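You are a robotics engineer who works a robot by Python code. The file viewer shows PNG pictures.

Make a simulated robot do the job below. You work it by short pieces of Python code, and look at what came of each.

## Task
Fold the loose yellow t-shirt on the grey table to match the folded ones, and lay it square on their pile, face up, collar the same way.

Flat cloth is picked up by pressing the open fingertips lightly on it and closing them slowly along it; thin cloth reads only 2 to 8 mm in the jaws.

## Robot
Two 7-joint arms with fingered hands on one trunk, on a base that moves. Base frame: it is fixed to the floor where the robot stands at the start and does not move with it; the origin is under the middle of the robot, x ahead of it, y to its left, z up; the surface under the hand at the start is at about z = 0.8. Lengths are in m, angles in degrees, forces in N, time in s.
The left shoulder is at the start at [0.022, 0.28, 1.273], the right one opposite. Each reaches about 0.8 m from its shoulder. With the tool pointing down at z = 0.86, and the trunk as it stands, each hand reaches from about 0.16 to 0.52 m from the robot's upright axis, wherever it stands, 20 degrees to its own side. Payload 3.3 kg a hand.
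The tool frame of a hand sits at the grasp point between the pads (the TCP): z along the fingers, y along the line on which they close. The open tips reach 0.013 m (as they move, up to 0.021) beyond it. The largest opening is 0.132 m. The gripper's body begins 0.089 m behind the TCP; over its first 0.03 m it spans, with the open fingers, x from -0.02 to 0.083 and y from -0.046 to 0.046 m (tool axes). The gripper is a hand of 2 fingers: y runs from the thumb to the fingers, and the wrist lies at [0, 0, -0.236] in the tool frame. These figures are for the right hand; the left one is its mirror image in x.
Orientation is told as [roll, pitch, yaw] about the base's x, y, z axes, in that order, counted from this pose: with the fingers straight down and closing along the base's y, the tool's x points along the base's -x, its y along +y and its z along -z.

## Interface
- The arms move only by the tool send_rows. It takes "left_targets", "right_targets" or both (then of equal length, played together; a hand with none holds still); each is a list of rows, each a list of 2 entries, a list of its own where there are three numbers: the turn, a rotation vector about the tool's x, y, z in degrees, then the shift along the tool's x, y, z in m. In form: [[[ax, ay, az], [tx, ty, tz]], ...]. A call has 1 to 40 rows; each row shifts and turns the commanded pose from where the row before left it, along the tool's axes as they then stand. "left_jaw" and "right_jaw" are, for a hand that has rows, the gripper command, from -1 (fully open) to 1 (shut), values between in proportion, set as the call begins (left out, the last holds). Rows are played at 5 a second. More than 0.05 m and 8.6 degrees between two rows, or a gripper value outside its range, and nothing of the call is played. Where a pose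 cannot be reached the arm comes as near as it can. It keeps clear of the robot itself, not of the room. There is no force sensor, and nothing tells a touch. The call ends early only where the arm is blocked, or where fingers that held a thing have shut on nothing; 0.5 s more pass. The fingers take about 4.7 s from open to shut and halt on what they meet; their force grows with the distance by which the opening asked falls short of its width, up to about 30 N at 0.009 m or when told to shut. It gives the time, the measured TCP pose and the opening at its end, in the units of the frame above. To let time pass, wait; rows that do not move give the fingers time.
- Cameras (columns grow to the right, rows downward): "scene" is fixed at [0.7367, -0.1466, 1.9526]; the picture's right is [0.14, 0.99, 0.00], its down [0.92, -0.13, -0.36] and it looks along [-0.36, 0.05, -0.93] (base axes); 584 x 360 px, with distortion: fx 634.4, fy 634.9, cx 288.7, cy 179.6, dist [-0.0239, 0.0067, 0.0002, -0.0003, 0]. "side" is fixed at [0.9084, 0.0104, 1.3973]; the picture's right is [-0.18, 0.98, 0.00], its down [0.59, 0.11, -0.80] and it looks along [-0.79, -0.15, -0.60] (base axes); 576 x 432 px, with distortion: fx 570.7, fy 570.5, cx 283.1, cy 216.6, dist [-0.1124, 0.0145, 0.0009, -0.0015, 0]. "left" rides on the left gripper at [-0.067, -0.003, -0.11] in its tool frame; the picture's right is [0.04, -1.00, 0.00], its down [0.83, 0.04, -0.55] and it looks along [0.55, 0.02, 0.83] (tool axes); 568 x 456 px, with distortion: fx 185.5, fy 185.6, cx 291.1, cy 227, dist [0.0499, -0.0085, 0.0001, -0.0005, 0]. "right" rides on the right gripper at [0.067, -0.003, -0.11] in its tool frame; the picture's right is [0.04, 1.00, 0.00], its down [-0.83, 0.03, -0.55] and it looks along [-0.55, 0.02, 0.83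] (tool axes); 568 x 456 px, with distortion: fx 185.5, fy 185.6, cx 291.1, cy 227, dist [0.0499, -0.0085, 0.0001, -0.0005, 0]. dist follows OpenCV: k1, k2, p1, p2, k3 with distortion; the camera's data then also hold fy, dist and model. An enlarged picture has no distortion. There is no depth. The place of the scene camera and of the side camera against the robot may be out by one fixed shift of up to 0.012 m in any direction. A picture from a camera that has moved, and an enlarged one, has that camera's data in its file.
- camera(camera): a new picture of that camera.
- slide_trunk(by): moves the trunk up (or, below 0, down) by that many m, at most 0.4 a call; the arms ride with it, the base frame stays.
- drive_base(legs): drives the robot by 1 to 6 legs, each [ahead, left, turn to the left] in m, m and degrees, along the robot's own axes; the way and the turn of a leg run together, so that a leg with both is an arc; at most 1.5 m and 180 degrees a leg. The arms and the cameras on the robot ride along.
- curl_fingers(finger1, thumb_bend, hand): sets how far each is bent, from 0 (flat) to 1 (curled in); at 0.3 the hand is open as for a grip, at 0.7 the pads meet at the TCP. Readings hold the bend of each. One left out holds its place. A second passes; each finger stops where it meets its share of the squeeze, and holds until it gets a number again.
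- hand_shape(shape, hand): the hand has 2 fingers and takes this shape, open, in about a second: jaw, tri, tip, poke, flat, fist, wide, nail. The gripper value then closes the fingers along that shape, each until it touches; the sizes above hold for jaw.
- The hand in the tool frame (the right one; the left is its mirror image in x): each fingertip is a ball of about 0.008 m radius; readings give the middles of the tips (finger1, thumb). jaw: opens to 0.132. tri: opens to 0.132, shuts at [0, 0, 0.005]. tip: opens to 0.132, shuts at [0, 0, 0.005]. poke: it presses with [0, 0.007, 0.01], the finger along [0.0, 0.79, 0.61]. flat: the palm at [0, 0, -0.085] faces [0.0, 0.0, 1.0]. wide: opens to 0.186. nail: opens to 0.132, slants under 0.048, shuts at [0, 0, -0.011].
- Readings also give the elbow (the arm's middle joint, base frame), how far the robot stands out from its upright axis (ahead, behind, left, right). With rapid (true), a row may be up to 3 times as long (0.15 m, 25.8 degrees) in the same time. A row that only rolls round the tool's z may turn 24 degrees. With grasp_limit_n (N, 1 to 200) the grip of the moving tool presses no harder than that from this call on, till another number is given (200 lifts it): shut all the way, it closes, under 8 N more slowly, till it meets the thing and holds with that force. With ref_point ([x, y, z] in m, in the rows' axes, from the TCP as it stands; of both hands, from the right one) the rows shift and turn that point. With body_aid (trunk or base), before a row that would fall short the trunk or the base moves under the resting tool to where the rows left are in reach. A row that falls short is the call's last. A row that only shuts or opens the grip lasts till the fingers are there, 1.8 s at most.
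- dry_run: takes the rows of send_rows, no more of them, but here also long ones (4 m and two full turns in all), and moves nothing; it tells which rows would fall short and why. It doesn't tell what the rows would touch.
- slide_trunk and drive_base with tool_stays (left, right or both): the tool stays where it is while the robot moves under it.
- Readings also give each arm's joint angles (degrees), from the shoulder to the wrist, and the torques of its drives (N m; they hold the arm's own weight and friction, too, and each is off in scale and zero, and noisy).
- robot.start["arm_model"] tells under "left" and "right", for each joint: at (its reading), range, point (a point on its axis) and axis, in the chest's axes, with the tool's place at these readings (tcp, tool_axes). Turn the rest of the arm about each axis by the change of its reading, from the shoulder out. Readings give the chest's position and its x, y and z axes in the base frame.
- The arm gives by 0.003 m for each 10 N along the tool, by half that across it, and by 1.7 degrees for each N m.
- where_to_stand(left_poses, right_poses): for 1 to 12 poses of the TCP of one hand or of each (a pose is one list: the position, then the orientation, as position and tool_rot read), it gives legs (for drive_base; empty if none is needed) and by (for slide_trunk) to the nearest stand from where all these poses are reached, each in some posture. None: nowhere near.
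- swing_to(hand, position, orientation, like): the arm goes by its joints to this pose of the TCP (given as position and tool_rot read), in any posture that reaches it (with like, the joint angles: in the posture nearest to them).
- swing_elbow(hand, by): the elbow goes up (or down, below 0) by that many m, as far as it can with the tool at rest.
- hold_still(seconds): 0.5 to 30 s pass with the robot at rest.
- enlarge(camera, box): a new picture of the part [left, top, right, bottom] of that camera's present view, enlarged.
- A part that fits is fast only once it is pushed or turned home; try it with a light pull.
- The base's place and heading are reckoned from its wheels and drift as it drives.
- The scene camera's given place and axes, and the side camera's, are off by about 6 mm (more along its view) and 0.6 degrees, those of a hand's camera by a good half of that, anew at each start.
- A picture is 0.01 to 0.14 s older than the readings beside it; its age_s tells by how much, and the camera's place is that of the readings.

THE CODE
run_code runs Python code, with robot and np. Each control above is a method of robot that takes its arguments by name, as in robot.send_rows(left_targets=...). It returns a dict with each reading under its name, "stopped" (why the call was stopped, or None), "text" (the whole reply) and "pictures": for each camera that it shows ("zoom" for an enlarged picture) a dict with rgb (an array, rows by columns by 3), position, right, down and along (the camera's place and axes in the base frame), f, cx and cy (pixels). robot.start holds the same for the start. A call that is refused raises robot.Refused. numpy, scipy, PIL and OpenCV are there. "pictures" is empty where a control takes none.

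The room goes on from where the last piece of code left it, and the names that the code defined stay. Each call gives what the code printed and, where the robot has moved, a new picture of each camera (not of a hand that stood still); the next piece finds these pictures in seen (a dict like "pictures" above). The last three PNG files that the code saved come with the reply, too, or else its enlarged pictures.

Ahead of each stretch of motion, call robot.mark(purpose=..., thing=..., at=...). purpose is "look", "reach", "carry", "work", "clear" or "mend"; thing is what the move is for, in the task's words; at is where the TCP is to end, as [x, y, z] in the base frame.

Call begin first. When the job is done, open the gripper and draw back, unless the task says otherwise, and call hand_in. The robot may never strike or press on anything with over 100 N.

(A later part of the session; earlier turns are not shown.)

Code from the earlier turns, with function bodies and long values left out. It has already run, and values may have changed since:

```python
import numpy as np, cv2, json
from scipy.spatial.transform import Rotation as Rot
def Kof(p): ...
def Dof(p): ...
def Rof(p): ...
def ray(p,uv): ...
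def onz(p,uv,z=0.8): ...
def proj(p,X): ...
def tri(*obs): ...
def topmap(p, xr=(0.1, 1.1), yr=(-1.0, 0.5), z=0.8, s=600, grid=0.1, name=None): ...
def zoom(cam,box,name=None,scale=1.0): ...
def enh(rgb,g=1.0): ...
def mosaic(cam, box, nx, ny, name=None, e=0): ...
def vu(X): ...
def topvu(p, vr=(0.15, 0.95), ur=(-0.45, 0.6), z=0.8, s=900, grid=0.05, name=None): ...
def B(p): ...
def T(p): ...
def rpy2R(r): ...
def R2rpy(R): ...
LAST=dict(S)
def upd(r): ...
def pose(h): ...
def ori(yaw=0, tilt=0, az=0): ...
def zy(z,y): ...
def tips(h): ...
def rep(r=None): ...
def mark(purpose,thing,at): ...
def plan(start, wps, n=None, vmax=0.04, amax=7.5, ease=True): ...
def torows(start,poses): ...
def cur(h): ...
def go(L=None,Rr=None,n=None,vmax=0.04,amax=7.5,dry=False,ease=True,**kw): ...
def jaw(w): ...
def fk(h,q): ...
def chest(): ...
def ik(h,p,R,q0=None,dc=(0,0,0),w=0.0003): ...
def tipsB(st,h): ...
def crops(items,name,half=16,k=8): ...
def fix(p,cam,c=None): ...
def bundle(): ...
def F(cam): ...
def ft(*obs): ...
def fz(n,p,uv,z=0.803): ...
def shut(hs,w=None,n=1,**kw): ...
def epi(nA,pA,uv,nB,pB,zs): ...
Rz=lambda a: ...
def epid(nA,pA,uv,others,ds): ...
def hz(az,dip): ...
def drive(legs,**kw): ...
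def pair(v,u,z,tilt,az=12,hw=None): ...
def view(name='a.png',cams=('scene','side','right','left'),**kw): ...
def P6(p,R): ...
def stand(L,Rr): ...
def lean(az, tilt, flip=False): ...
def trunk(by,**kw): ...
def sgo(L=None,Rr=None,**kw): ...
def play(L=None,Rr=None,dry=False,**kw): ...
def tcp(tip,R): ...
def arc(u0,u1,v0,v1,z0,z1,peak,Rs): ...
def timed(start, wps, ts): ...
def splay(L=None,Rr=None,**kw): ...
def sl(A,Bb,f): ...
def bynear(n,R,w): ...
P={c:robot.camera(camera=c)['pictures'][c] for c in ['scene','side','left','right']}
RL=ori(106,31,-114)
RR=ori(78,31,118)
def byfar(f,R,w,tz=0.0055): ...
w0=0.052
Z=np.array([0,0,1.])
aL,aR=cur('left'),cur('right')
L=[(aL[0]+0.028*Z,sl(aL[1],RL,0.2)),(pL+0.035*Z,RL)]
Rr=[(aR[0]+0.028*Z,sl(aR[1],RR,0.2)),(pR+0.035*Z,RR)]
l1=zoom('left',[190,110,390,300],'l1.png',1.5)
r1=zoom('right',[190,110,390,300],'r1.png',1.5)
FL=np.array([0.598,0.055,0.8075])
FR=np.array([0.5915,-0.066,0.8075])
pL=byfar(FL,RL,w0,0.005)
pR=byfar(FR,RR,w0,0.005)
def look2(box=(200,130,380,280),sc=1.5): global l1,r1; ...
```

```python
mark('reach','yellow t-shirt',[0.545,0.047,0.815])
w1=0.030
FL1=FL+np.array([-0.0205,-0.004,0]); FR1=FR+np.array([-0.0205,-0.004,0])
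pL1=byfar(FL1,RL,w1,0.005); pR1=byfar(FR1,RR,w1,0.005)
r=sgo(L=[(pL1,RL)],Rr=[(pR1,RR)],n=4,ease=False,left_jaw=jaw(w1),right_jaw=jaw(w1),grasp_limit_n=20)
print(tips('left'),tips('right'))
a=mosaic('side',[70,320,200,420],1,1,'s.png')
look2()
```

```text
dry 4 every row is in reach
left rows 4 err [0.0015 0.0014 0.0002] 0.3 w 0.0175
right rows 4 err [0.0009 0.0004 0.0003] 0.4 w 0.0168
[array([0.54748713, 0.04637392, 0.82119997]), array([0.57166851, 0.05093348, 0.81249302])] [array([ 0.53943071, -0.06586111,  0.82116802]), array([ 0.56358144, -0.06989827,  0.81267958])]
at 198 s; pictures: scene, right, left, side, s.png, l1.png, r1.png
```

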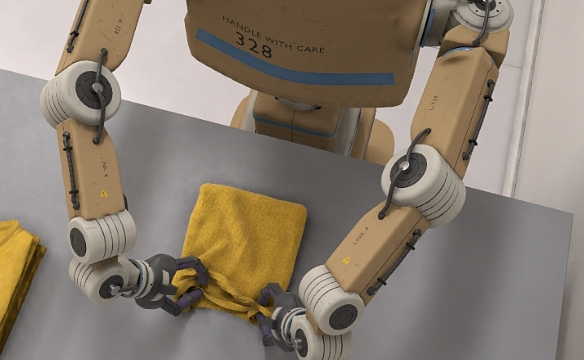

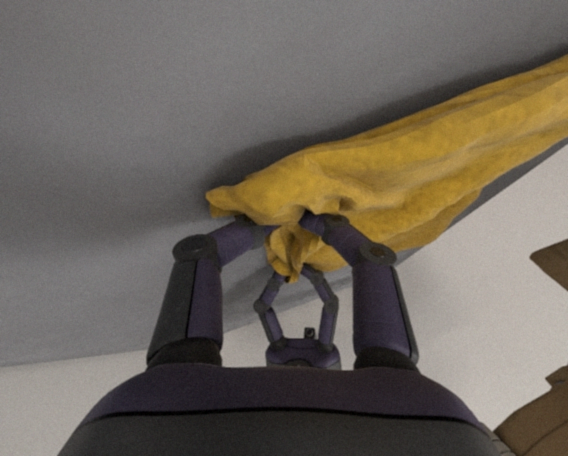

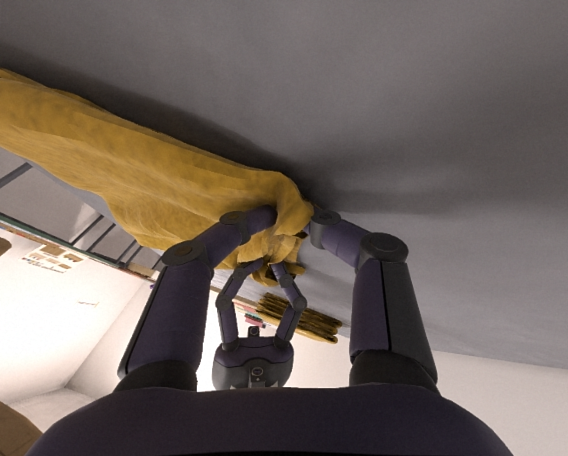

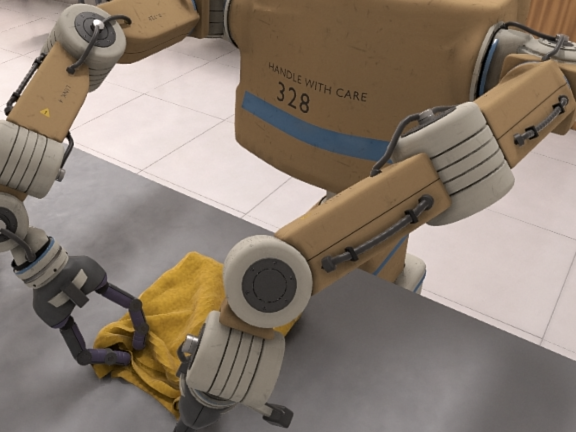

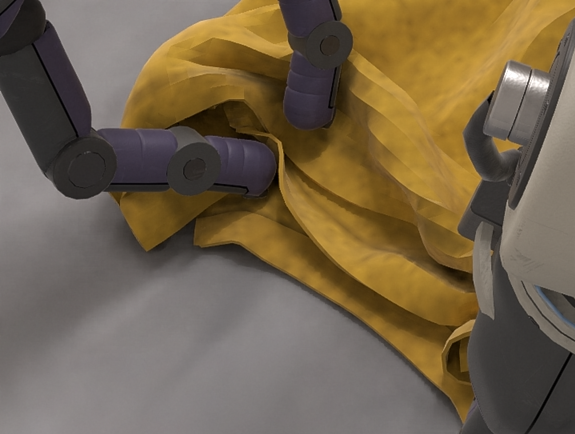

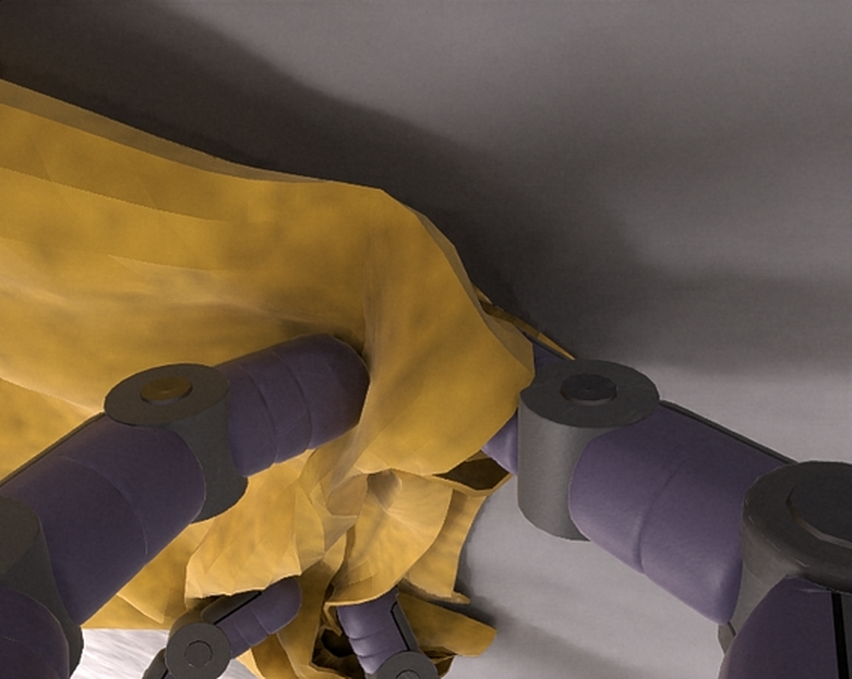

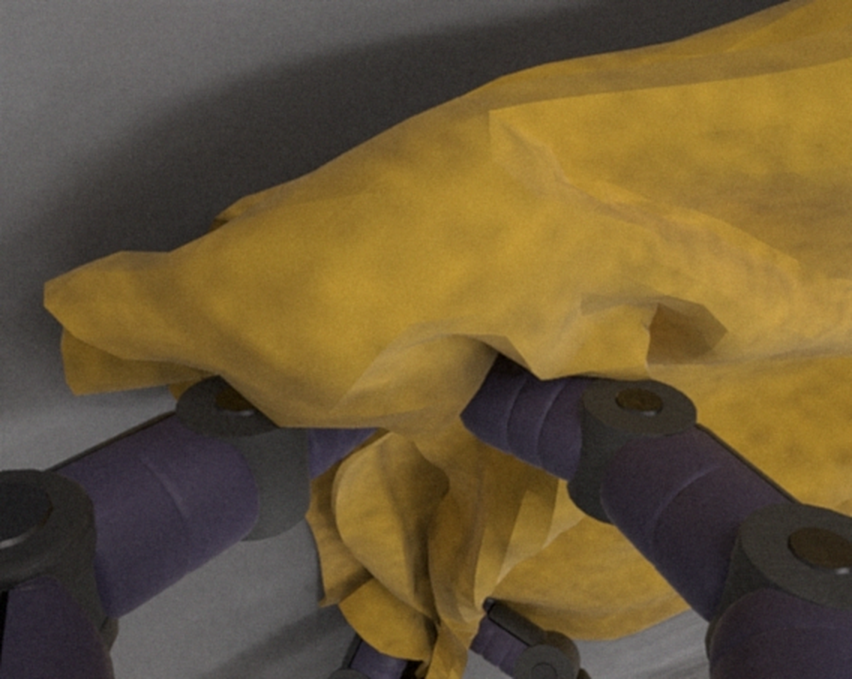

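```python
rep()
p1=zoom('scene',[0,205,70,345],'p1.png',2.0)
p2=zoom('left',[245,275,345,350],'p2.png',1.6)
import os
print(sorted([(round(os.path.getmtime(f))%100000,f) for f in os.listdir('.') if f.endswith('.png')]))
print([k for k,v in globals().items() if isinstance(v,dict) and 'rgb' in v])
```

```text
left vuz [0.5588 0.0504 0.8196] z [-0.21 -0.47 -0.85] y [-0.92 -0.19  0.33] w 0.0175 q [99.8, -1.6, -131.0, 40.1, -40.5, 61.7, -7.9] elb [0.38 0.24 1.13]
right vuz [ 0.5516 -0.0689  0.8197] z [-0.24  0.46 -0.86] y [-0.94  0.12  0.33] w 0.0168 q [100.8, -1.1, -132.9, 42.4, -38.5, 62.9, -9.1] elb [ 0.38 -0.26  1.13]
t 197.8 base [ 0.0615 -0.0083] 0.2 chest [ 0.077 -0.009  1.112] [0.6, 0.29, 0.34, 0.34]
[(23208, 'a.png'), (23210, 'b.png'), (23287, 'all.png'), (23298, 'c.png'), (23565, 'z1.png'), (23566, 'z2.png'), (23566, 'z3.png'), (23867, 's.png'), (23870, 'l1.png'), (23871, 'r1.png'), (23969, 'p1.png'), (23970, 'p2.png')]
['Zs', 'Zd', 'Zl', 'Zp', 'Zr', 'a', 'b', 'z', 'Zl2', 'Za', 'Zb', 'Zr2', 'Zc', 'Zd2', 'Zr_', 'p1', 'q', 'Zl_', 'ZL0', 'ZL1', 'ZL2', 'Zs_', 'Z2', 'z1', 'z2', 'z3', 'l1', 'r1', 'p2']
at 198 s; pictures: p1.png, p2.png
```

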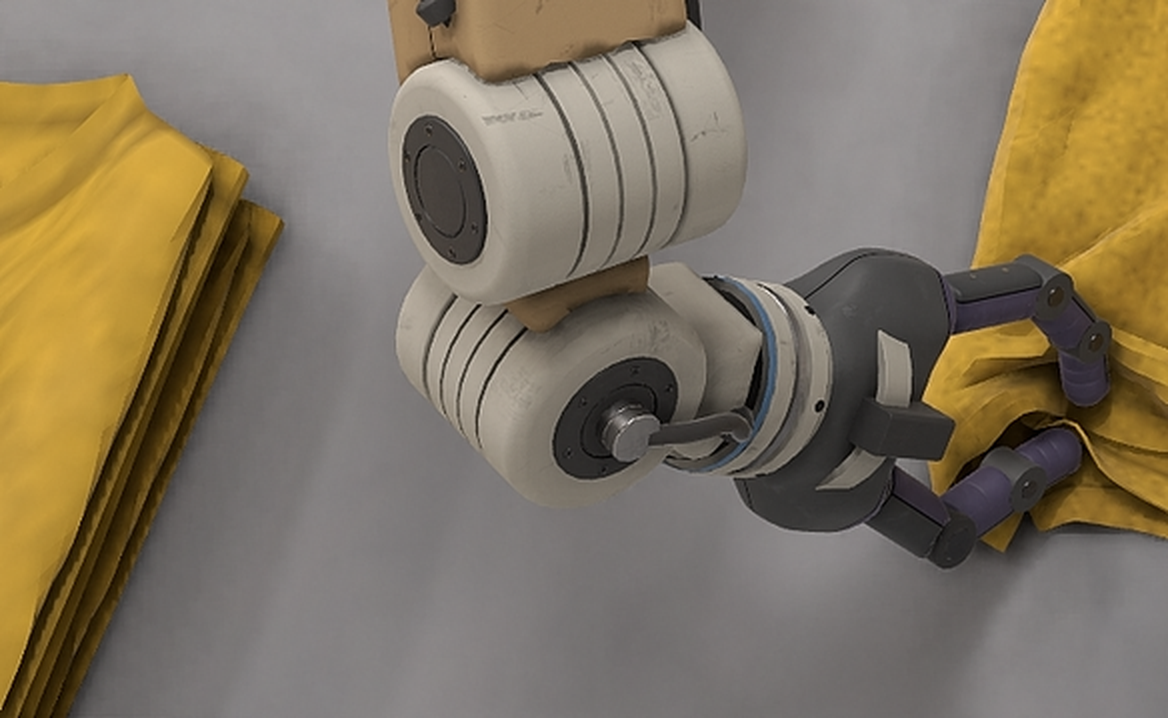

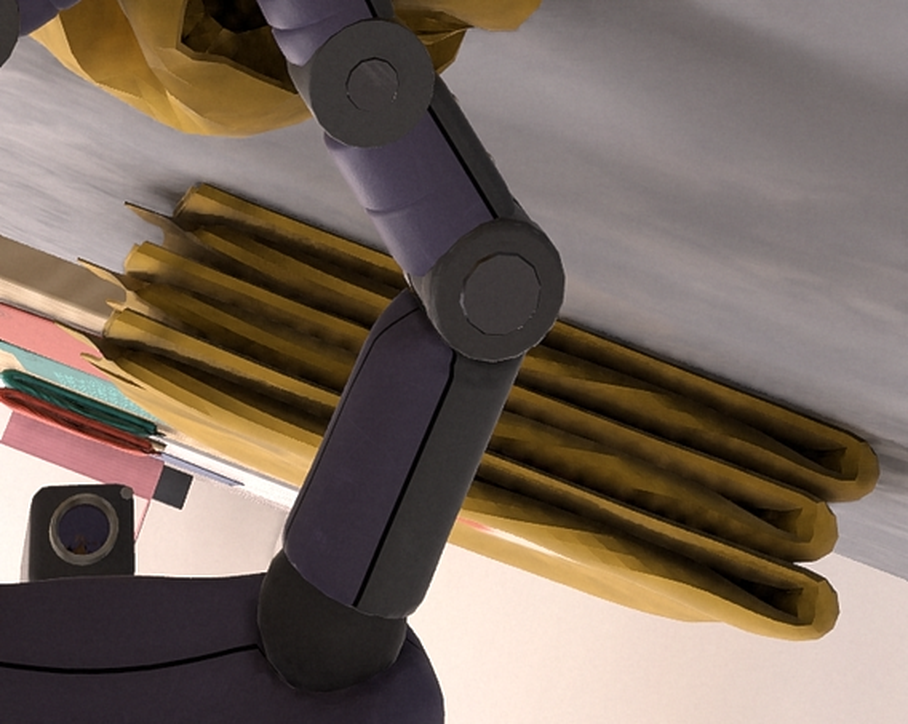

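```python
c1=mosaic('scene',[180,60,440,240],2,2,'c.png')
s1=mosaic('side',[170,200,430,340],2,2,'s.png')
for fw,sd in [(15,20),(20,20),(25,20),(20,28),(30,28)]:
    t=np.degrees(np.arctan(np.hypot(np.tan(np.radians(fw)),np.tan(np.radians(sd))))); az=np.degrees(np.arctan2(np.tan(np.radians(sd)),np.tan(np.radians(fw))))
def hand(h,fw,sd,yaw=0):
    # closing line in the v-z plane (finger1 near), leaning forward by fw, fingers inward by sd
    s=1 if h=='left' else -1
    R=ori(90,sd,-90*s)
    return Rot.from_euler('z',yaw,degrees=True).as_matrix()@Rot.from_rotvec(np.radians(fw)*np.array([0,-1,0])).as_matrix()@R
for fw,sd in [(15,20),(22,20),(22,28),(30,28)]:
    A,Bq=hand('left',fw,sd),hand('right',fw,sd)
    print(fw,sd,A[:,2].round(2),A[:,1].round(2),Bq[:,2].round(2))
    r=go(L=[(np.array([0.5,0.055,0.9]),hand('left',0,sd)),(np.array([0.355,0.06,0.87]),A),(np.array([0.355,0.06,0.817]),A)],
         Rr=[(np.array([0.5,-0.08,0.9]),hand('right',0,sd)),(np.array([0.355,-0.108,0.87]),Bq),(np.array([0.355,-0.108,0.817]),Bq)],dry=True)
```

```text
15 20 [ 0.24 -0.34 -0.91] [-0.97  0.   -0.26] [ 0.24  0.34 -0.91]
dry 11 every row is in reach
22 20 [ 0.35 -0.34 -0.87] [-0.93  0.   -0.37] [ 0.35  0.34 -0.87]
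dry 11 left hand would fall short: row 9 (row 9: joint 4 at its end (1 is at the shoulder); short by 0.008 m and 1.0 degrees; another posture of the arm reaches the last pose; with body_aid the robot looks for a place from which the rows are in reach)
right hand would fall short: row 8, 9 (row 8: joint 4 at its end (1 is at the shoulder); short by 0.008 m and 1.0 degrees; the last pose is in reach with the trunk moved by 0.05 m; with body_aid the robot looks for a place from which the rows are in reach)
22 28 [ 0.33 -0.47 -0.82] [-0.93  0.   -0.37] [ 0.33  0.47 -0.82]
dry 11 left hand would fall short: row 8, 9 (row 8: joint 4 at its end (1 is at the shoulder); short by 0.003 m and 0.0 degrees; another posture of the arm reaches the last pose; with body_aid the robot looks for a place from which the rows are in reach)
right hand would fall short: row 8, 9 (row 8: joint 3, 4 at its end (1 is at the shoulder); short by 0.012 m and 2.0 degrees; the last pose is in reach with the trunk moved by 0.05 m; with body_aid the robot looks for a place from which the rows are in reach)
30 28 [ 0.44 -0.47 -0.76] [-0.87  0.   -0.5 ] [ 0.44  0.47 -0.76]
dry 11 left hand would fall short: row 8, 9 (row 8: joint 4 at its end (1 is at the shoulder); short by 0.016 m and 3.0 degrees; the last pose is in reach with the trunk moved by 0.05 m; with body_aid the robot looks for a place from which the rows are in reach)
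right hand would fall short: row 8, 9 (row 8: joint 4 at its end (1 is at the shoulder); short by 0.025 m and 6.0 degrees; the last pose is in reach with the trunk moved by 0.05 m; with body_aid the robot looks for a place from which the rows are in reach)
at 198 s; pictures: scene, side, c.png, s.png
```

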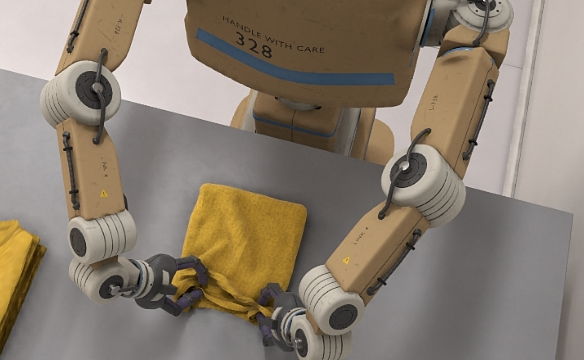

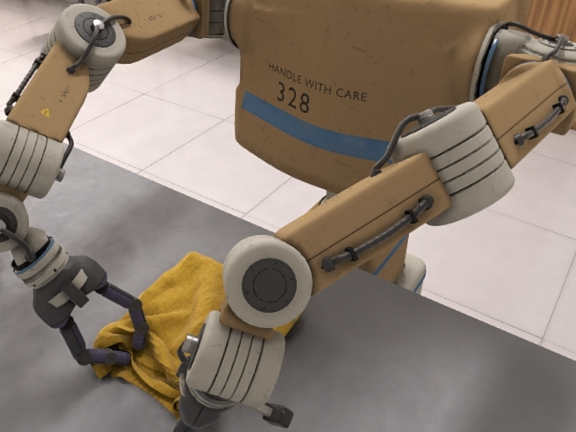

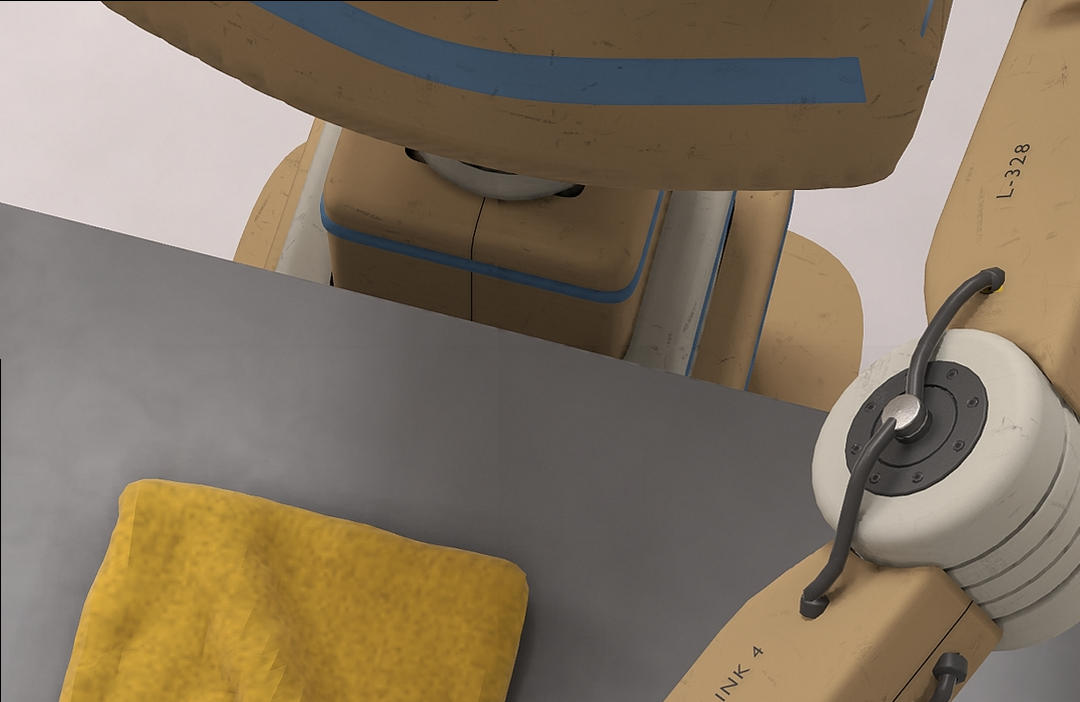

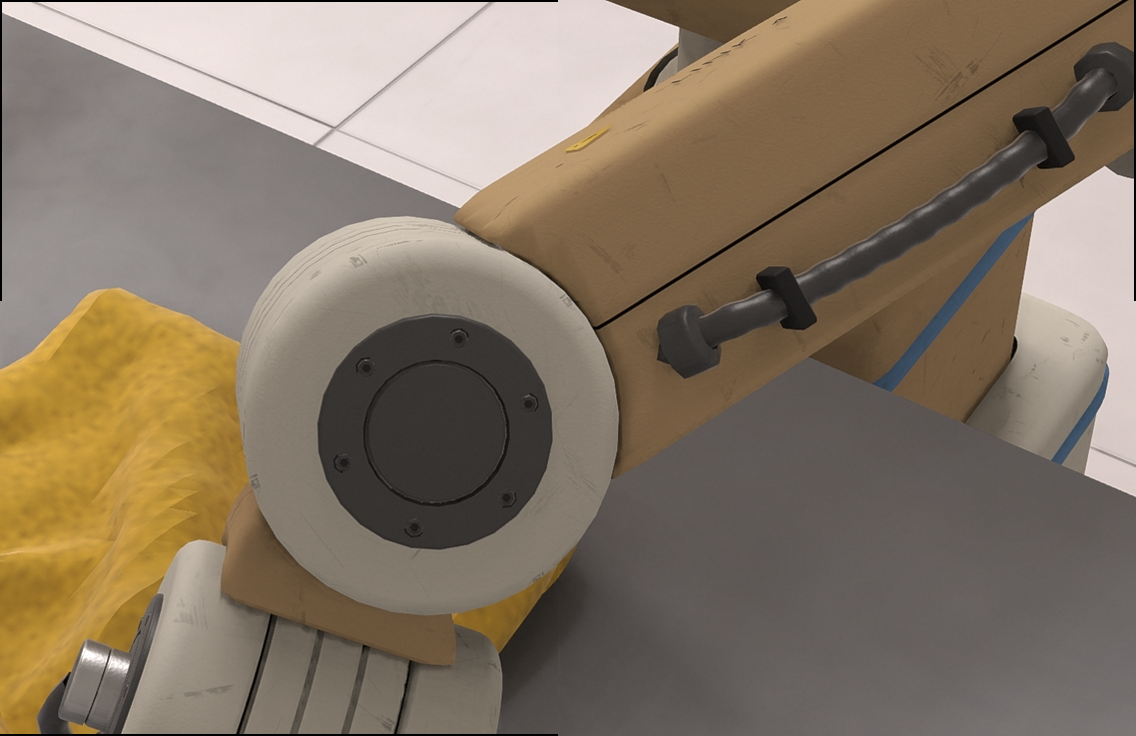

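```python
for uv in [(122,495),(140,480),(200,486),(330,514),(450,548),(505,560),(526,578)]:
    print(uv,fz('scene',c1,uv,0.82))
for uv in [(473,266),(471,320),(325,222),(630,297)]:
    print(uv,[fz('scene',c1,uv,z) for z in (0.72,0.76,0.80,0.84)])
print('edge',fz('scene',c1,(471,320),0.801))
s0=P['side']
for uv in [(347,272),(398,212),(320,232)]:
    print(uv,[fz('side',s0,uv,z) for z in (0.72,0.76,0.80,0.84)])
for fw in (25,35,45):
    print(fw); r=stand([(np.array([0.74,-0.387,0.89]),hand('left',fw,20)),(np.array([0.53,-0.387,1.1]),hand('left',25,20))],[(np.array([0.74,-0.555,0.89]),hand('right',fw,15)),(np.array([0.53,-0.555,1.1]),hand('right',25,15))])
```

```text
(122, 495) [ 0.3742 -0.1261  0.82  ]
(140, 480) [ 0.3643 -0.12    0.82  ]
(200, 486) [ 0.3592 -0.0905  0.82  ]
(330, 514) [ 0.3558 -0.0244  0.82  ]
(450, 548) [0.3568 0.0372 0.82  ]
(505, 560) [0.3555 0.0648 0.82  ]
(526, 578) [0.3616 0.0771 0.82  ]
(473, 266) [array([ 0.1599, -0.0058,  0.72  ]), array([ 0.1786, -0.0008,  0.76  ]), array([0.1973, 0.0043, 0.8   ]), array([0.216 , 0.0093, 0.84  ])]
(471, 320) [array([0.192, 0.002, 0.72 ]), array([0.2097, 0.0068, 0.76  ]), array([0.2273, 0.0116, 0.8   ]), array([0.245 , 0.0164, 0.84  ])]
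(325, 222) [array([ 0.1562, -0.0932,  0.72  ]), array([ 0.175 , -0.0853,  0.76  ]), array([ 0.1938, -0.0774,  0.8   ]), array([ 0.2126, -0.0695,  0.84  ])]
(630, 297) [array([0.1546, 0.0831, 0.72  ]), array([0.1735, 0.0853, 0.76  ]), array([0.1924, 0.0874, 0.8   ]), array([0.2112, 0.0895, 0.84  ])]
edge [0.2278 0.0117 0.801 ]
(347, 272) [array([0.1635, 0.0416, 0.72  ]), array([0.2034, 0.0607, 0.76  ]), array([0.2434, 0.0799, 0.8   ]), array([0.2833, 0.0991, 0.84  ])]
(398, 212) [array([-0.0497,  0.0395,  0.72  ]), array([0.0028, 0.0588, 0.76  ]), array([0.0554, 0.0781, 0.8   ]), array([0.108 , 0.0974, 0.84  ])]
(320, 232) [array([ 0.0939, -0.0563,  0.72  ]), array([ 0.138 , -0.0313,  0.76  ]), array([ 0.182 , -0.0063,  0.8   ]), array([0.2261, 0.0186, 0.84  ])]
25
legs: [[0.075, -0.375, 0.0]] | by: -0.1
35
legs: [[0.075, -0.375, 0.0]] | by: -0.1
45
legs: [[0.075, -0.375, 0.0]] | by: -0.1
at 198 s; pictures: scene, side
```

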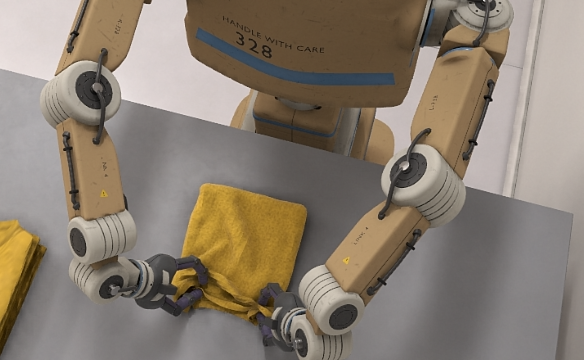

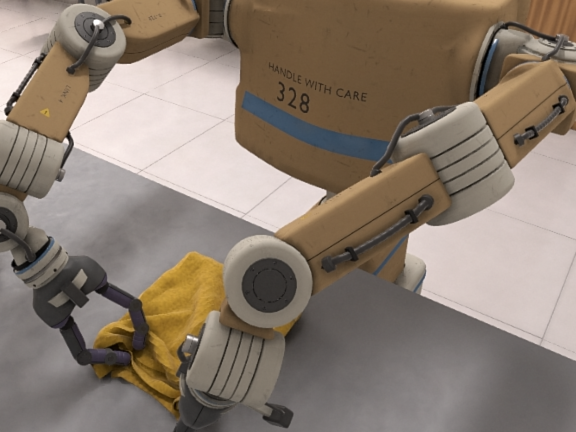

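```python
w0=0.038
GL,GR=hand('left',15,20),hand('right',15,20)
def nearp(n,R,w): return np.array(n,float)-R[:,1]*(w/2+0.008)-0.005*R[:,2]
hL=nearp([0.336,0.055,0.809],GL,w0)+0.04*Z; hR=nearp([0.340,-0.102,0.809],GR,w0)+0.04*Z
aL,aR=cur('left'),cur('right')
L=timed(aL,[(aL[0]+np.array([0.018,0.004,0.008]),RL),(aL[0]+np.array([0.022,0.006,0.05]),RL),(np.array([0.48,0.056,0.905]),sl(RL,GL,0.55)),(hL+np.array([0.01,0,0.015]),GL),(hL,GL)],[5,8,12,17,19])
Rr=timed(aR,[(aR[0]+np.array([0.022,-0.002,0.008]),RR),(aR[0]+np.array([0.028,-0.002,0.05]),RR),(np.array([0.48,-0.085,0.905]),sl(RR,GR,0.55)),(hR+np.array([0.01,0,0.015]),GR),(hR,GR)],[5,8,12,17,19])
mark('reach','yellow t-shirt',hL-0.04*Z)
r=splay(L,Rr,left_jaw=jaw(w0),right_jaw=jaw(w0))
print(tips('left'),tips('right'))
a=mosaic('side',[70,230,330,430],2,2,'s.png')
look2((170,90,410,300))
```

```text
dry 19 every row is in reach
left rows 19 err [ 0.0014  0.0006 -0.0025] 0.1 w 0.0389
right rows 19 err [ 0.0008 -0.0011 -0.0006] 0.4 w 0.0381
[array([0.33884064, 0.05525928, 0.84699294]), array([0.39002362, 0.05638515, 0.86191491])] [array([ 0.34126312, -0.10271805,  0.84763754]), array([ 0.39290785, -0.10338061,  0.86314636])]
at 203 s; pictures: scene, right, left, side, s.png, l1.png, r1.png
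```

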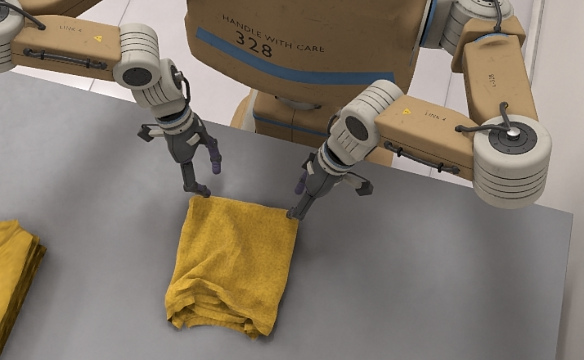

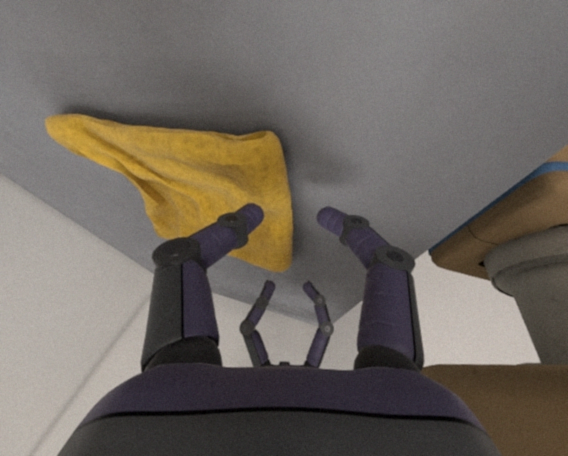

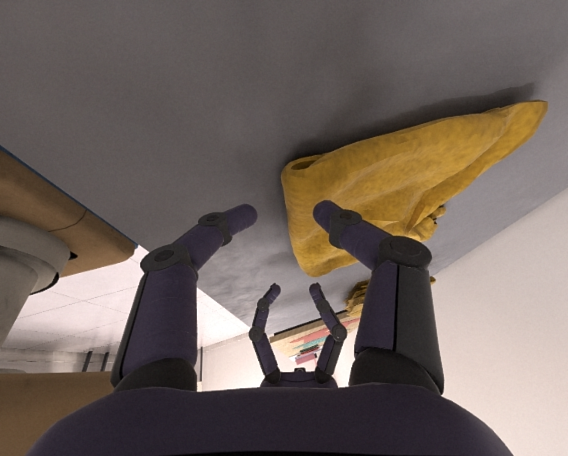

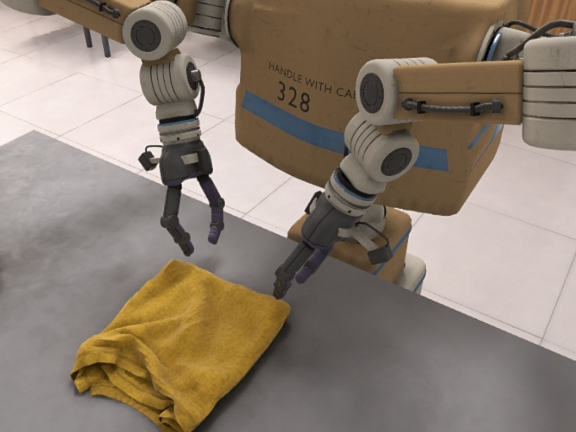

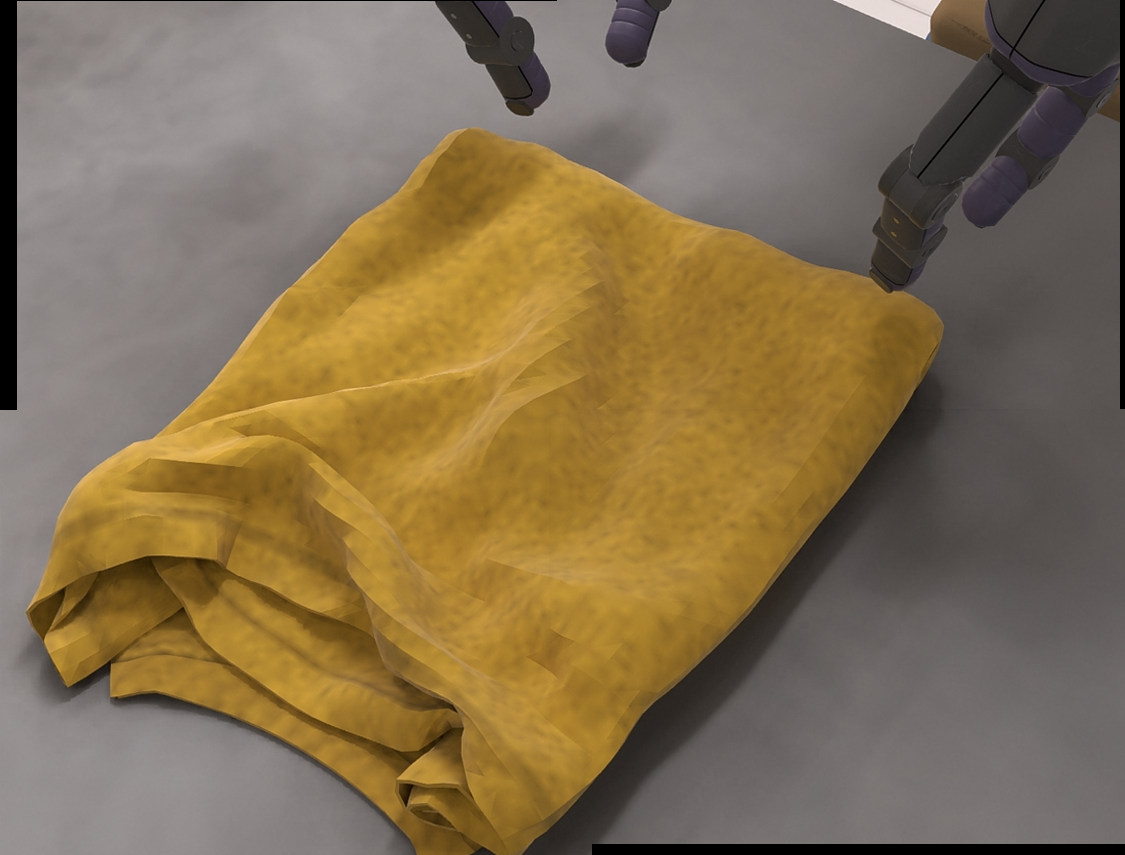

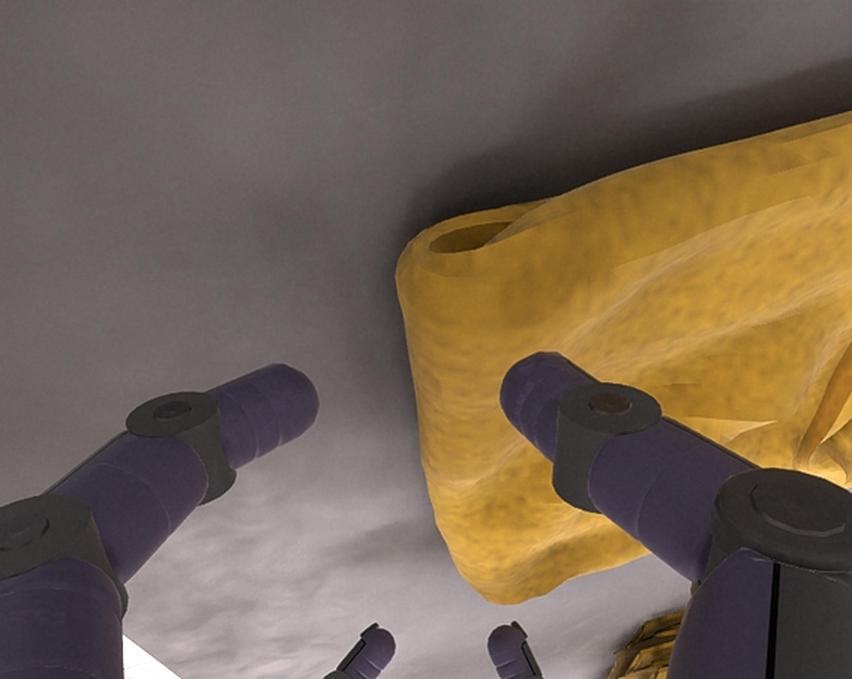

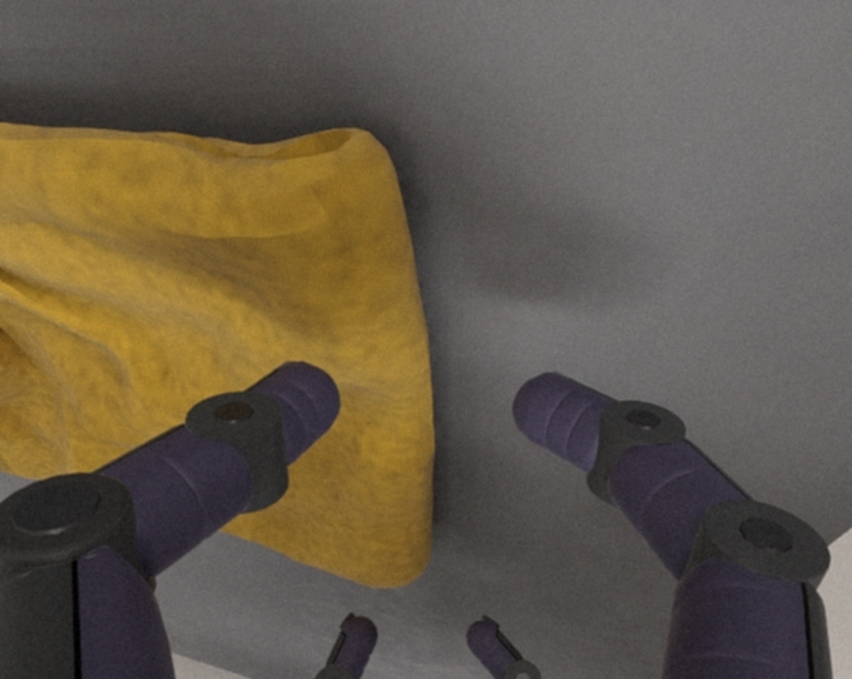

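```python
for uv in [(405,250),(397,275),(405,330),(413,390),(425,480),(470,215),(431,243)]:
    print('L',uv,fz('left',l1,np.array(uv)/1.5,0.815))
for uv in [(360,128),(388,152),(402,195),(415,260),(430,380),(300,133)]:
    print('R',uv,fz('right',r1,np.array(uv)/1.5,0.815))
print(ft(('left',l1,np.array((431,243))/1.5),('side',a,(940,338))))
print(T(l1['position']),T(r1['position']))
```

```text
L (405, 250) [0.3717 0.0651 0.815 ]
L (397, 275) [0.3692 0.0584 0.815 ]
L (405, 330) [0.3699 0.0398 0.815 ]
L (413, 390) [0.3707 0.0148 0.815 ]
L (425, 480) [ 0.3723 -0.0365  0.815 ]
L (470, 215) [0.388 0.071 0.815]
L (431, 243) [0.3782 0.0655 0.815 ]
R (360, 128) [ 0.3936 -0.138   0.815 ]
R (388, 152) [ 0.3873 -0.1338  0.815 ]
R (402, 195) [ 0.3841 -0.1242  0.815 ]
R (415, 260) [ 0.3806 -0.1068  0.815 ]
R (430, 380) [ 0.3749 -0.0631  0.815 ]
R (300, 133) [ 0.4079 -0.1344  0.815 ]
(array([0.3773, 0.0651, 0.8183]), [0.0024, 0.0024])
[0.34489816 0.15650863 0.9378    ] [ 0.34631872 -0.20588153  0.9368    ]
at 203 s; pictures: none, as the robot has not moved
```

```python
c1=mosaic('scene',[150,170,320,350],2,2,'c.png')
I=topvu([fix(c1,'scene')],vr=(0.32,0.68),ur=(-0.2,0.14),z=0.82,s=2500,grid=0.02,name='a.png')
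```

```text
at 203 s; pictures: c.png, a.png
```

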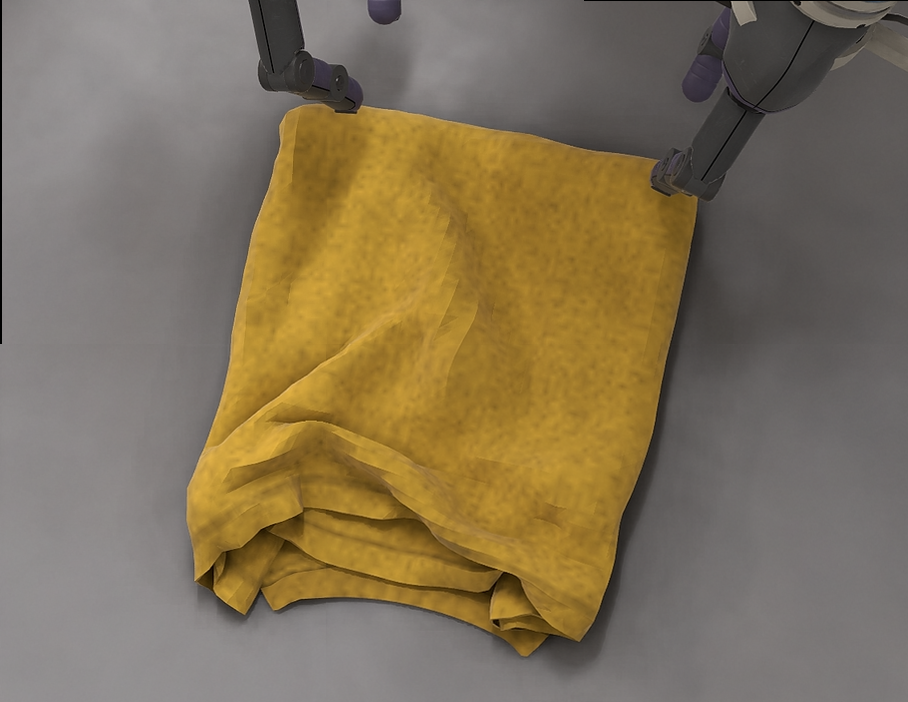

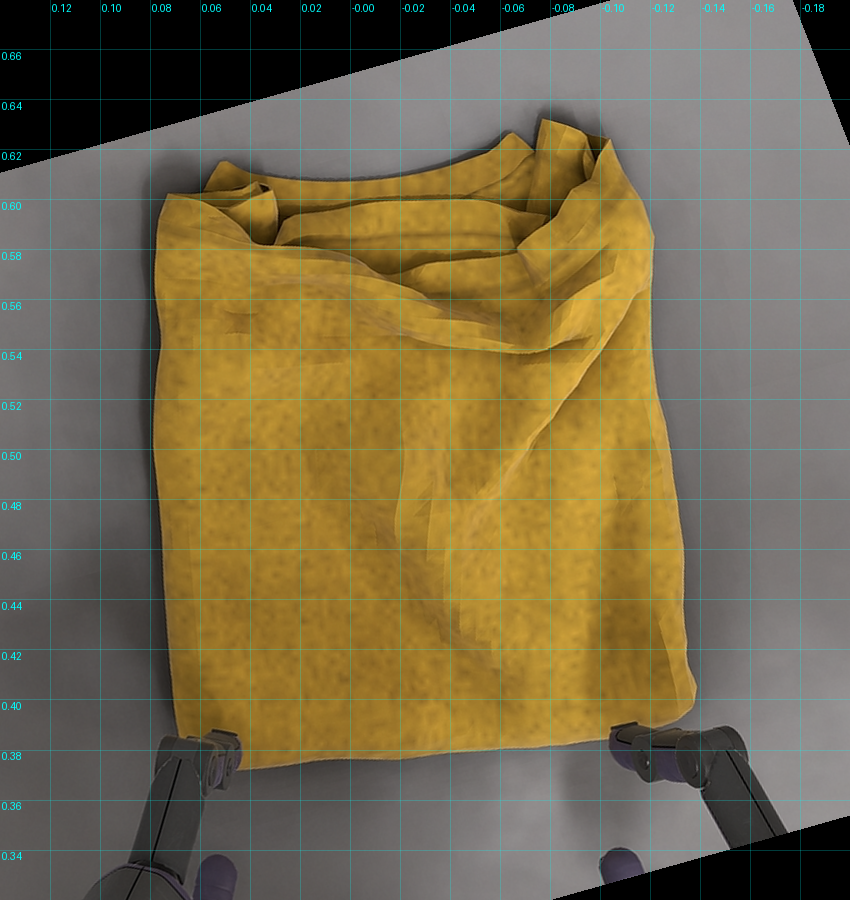

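```python
GL,GR=hand('left',21,20,5),hand('right',21,20,5)
AL=np.array([0.370,0.045,0]); AR=np.array([0.383,-0.112,0]); e=np.array([np.cos(np.radians(5)),np.sin(np.radians(5)),0])
dL=nearp(AL-0.021*e+0.8095*Z,GL,w0); dR=nearp(AR-0.021*e+0.8095*Z,GR,w0)
cL=nearp(AL+0.010*e+0.8095*Z,GL,0.005); cR=nearp(AR+0.010*e+0.8095*Z,GR,0.005)
print(dL,dR,cL,cR)
r=sgo(L=[(dL+0.018*Z,GL),(dL,GL)],Rr=[(dR+0.018*Z,GR),(dR,GR)],n=6)
print(tips('left'),tips('right'))
L=timed(cur('left'),[(cL,GL)],[6])+[(cL,GL)]*2; Rr=timed(cur('right'),[(cR,GR)],[6])+[(cR,GR)]*2
r=splay(L,Rr,left_jaw=1.0,right_jaw=1.0,grasp_limit_n=20)
print(tips('left'),tips('right'))
a=mosaic('side',[120,220,330,380],2,2,'s.png')
look2((200,130,380,280))
```

```text
[0.37236425 0.04692348 0.82356233] [ 0.38566234 -0.11348371  0.82356233] [0.38790082 0.04828275 0.81764926] [ 0.40119891 -0.11212443  0.81764926]
dry 6 every row is in reach
left rows 6 err [ 0.0006  0.0005 -0.0017] 0.1 w 0.039
right rows 6 err [-0.0002 -0.0011 -0.0005] 0.4 w 0.038
[array([0.35100656, 0.04339552, 0.80851696]), array([0.40006271, 0.04891122, 0.82868381])] [array([ 0.36266395, -0.11515035,  0.80963998]), array([ 0.4119839 , -0.11069953,  0.82935678])]
dry 8 every row is in reach
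left rows 8 err [ 0.0013  0.0009 -0.0008] 0.1 w 0.0034
right rows 8 err [ 0.0008 -0.0004  0.0005] 0.4 w 0.0062
[array([0.38043284, 0.04678567, 0.80933161]), array([0.39943817, 0.04752876, 0.81481203])] [array([ 0.39342896, -0.11225303,  0.81025189]), array([ 0.41025662, -0.10980625,  0.81681338])]
at 207 s; pictures: scene, right, left, side, s.png, l1.png, r1.png
```

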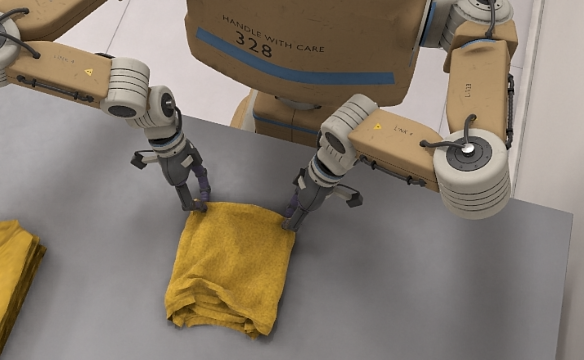

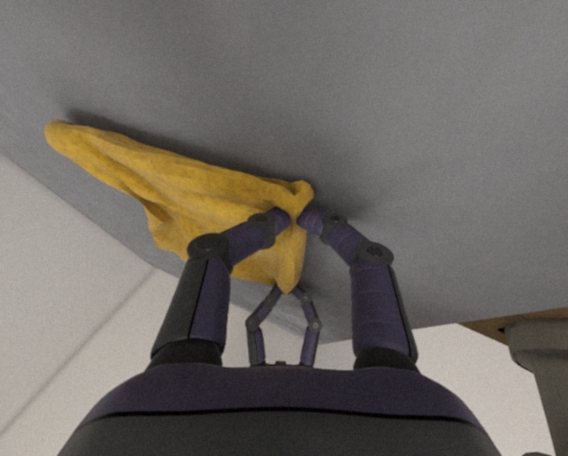

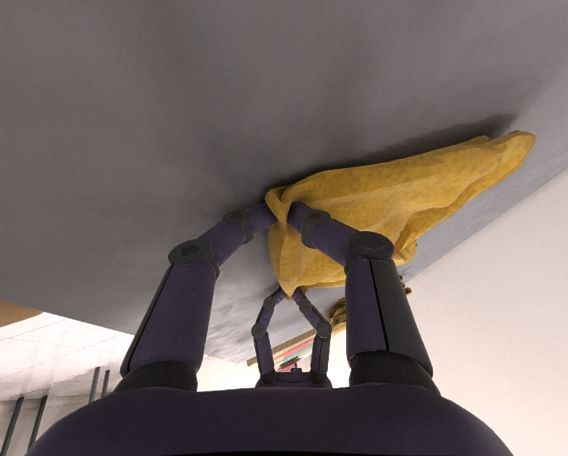

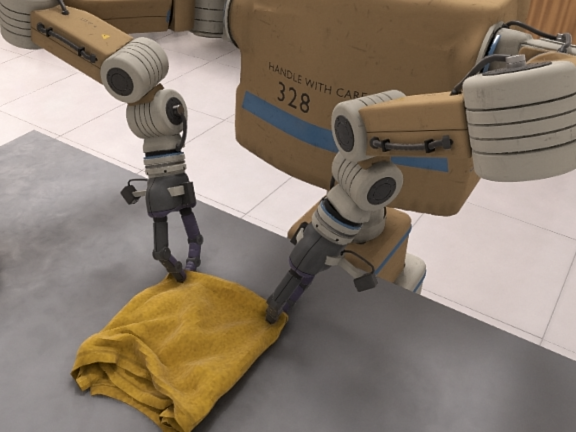

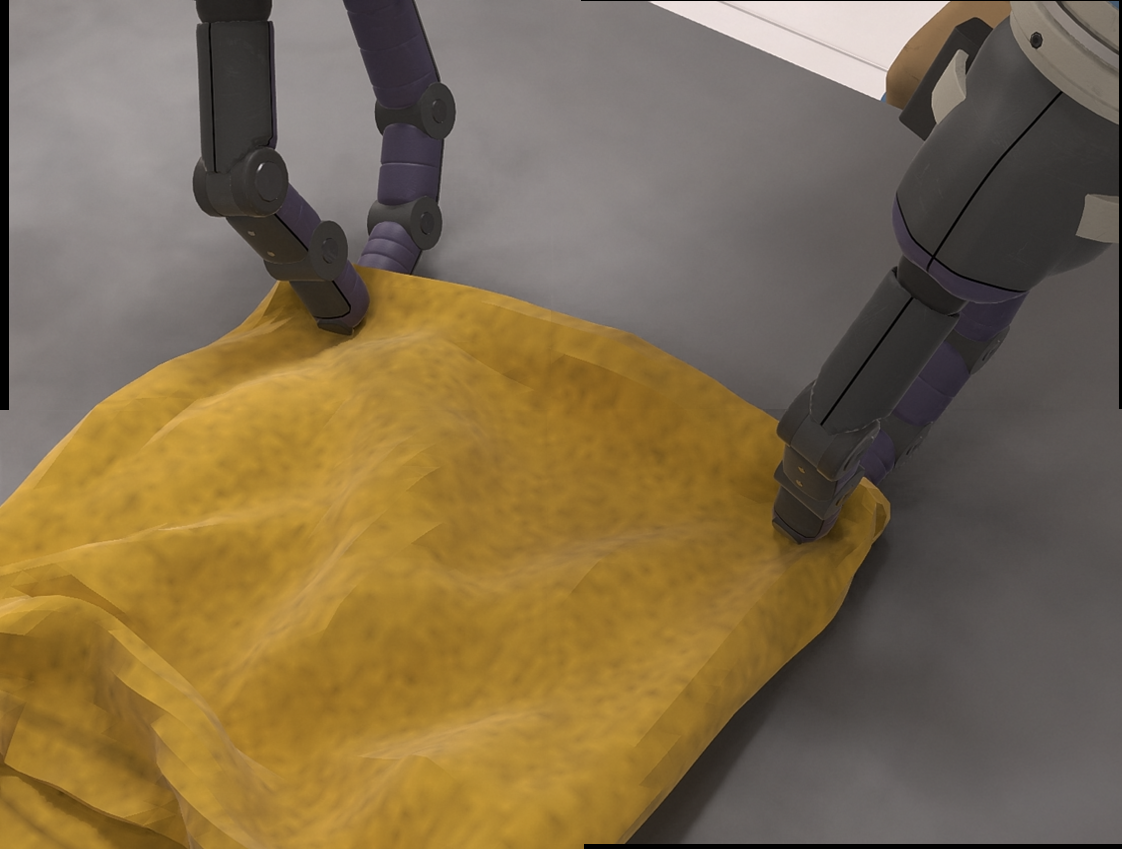

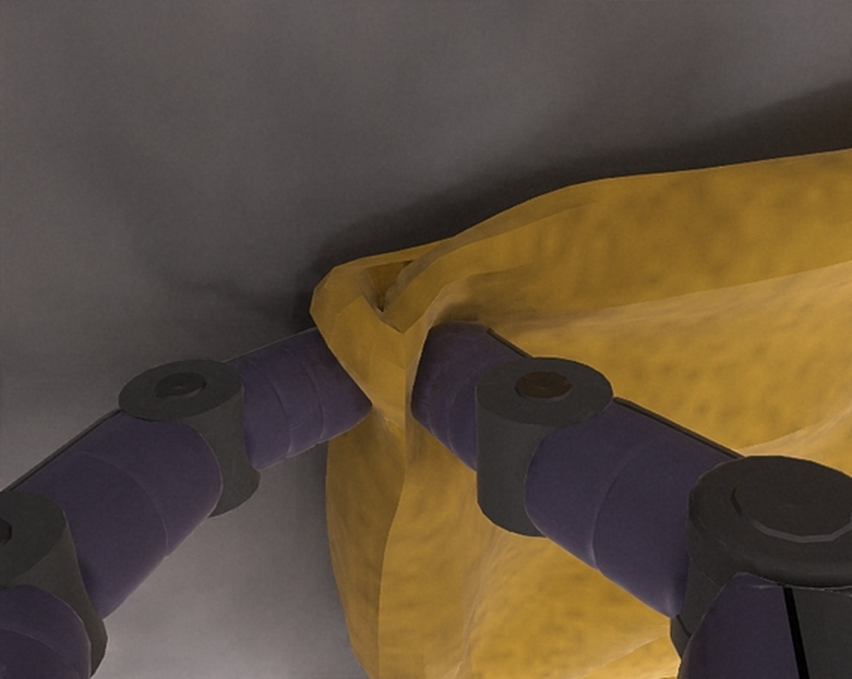

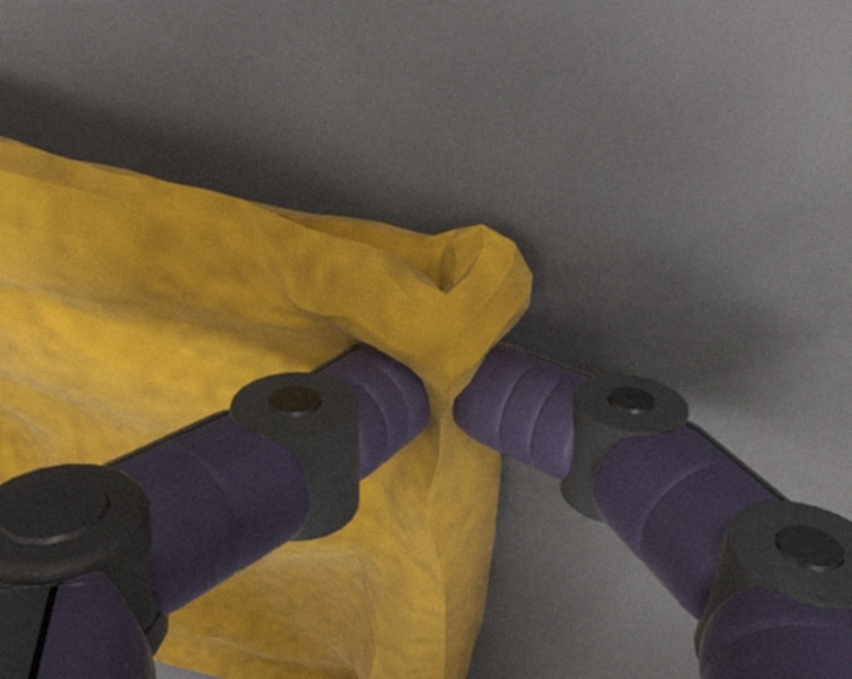

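```python
HL,HR=hand('left',21,20,0),hand('right',21,20,0)
mark('carry','yellow t-shirt',[0.55,0.062,1.10])
r=sgo(L=[(cL+np.array([0.02,0.003,0.085]),GL)],Rr=[(cR+np.array([0.018,0.003,0.085]),GR)],n=7)
print(tips('left'),tips('right'))
a=mosaic('side',[60,180,330,430],2,2,'s.png')
look2((160,60,420,290))
```

```text
dry 7 every row is in reach
left rows 7 err [ 0.0007  0.0008 -0.0015] 0.1 w 0.0032
right rows 7 err [ 0.0004 -0.0014 -0.0001] 0.3 w 0.0038
[array([0.39989476, 0.04966964, 0.89363161]), array([0.41889877, 0.0504459 , 0.89911203])] [array([ 0.41112153, -0.110259  ,  0.89404021]), array([ 0.42782481, -0.10783194,  0.90119911])]
at 209 s; pictures: scene, right, left, side, s.png, l1.png, r1.png
```

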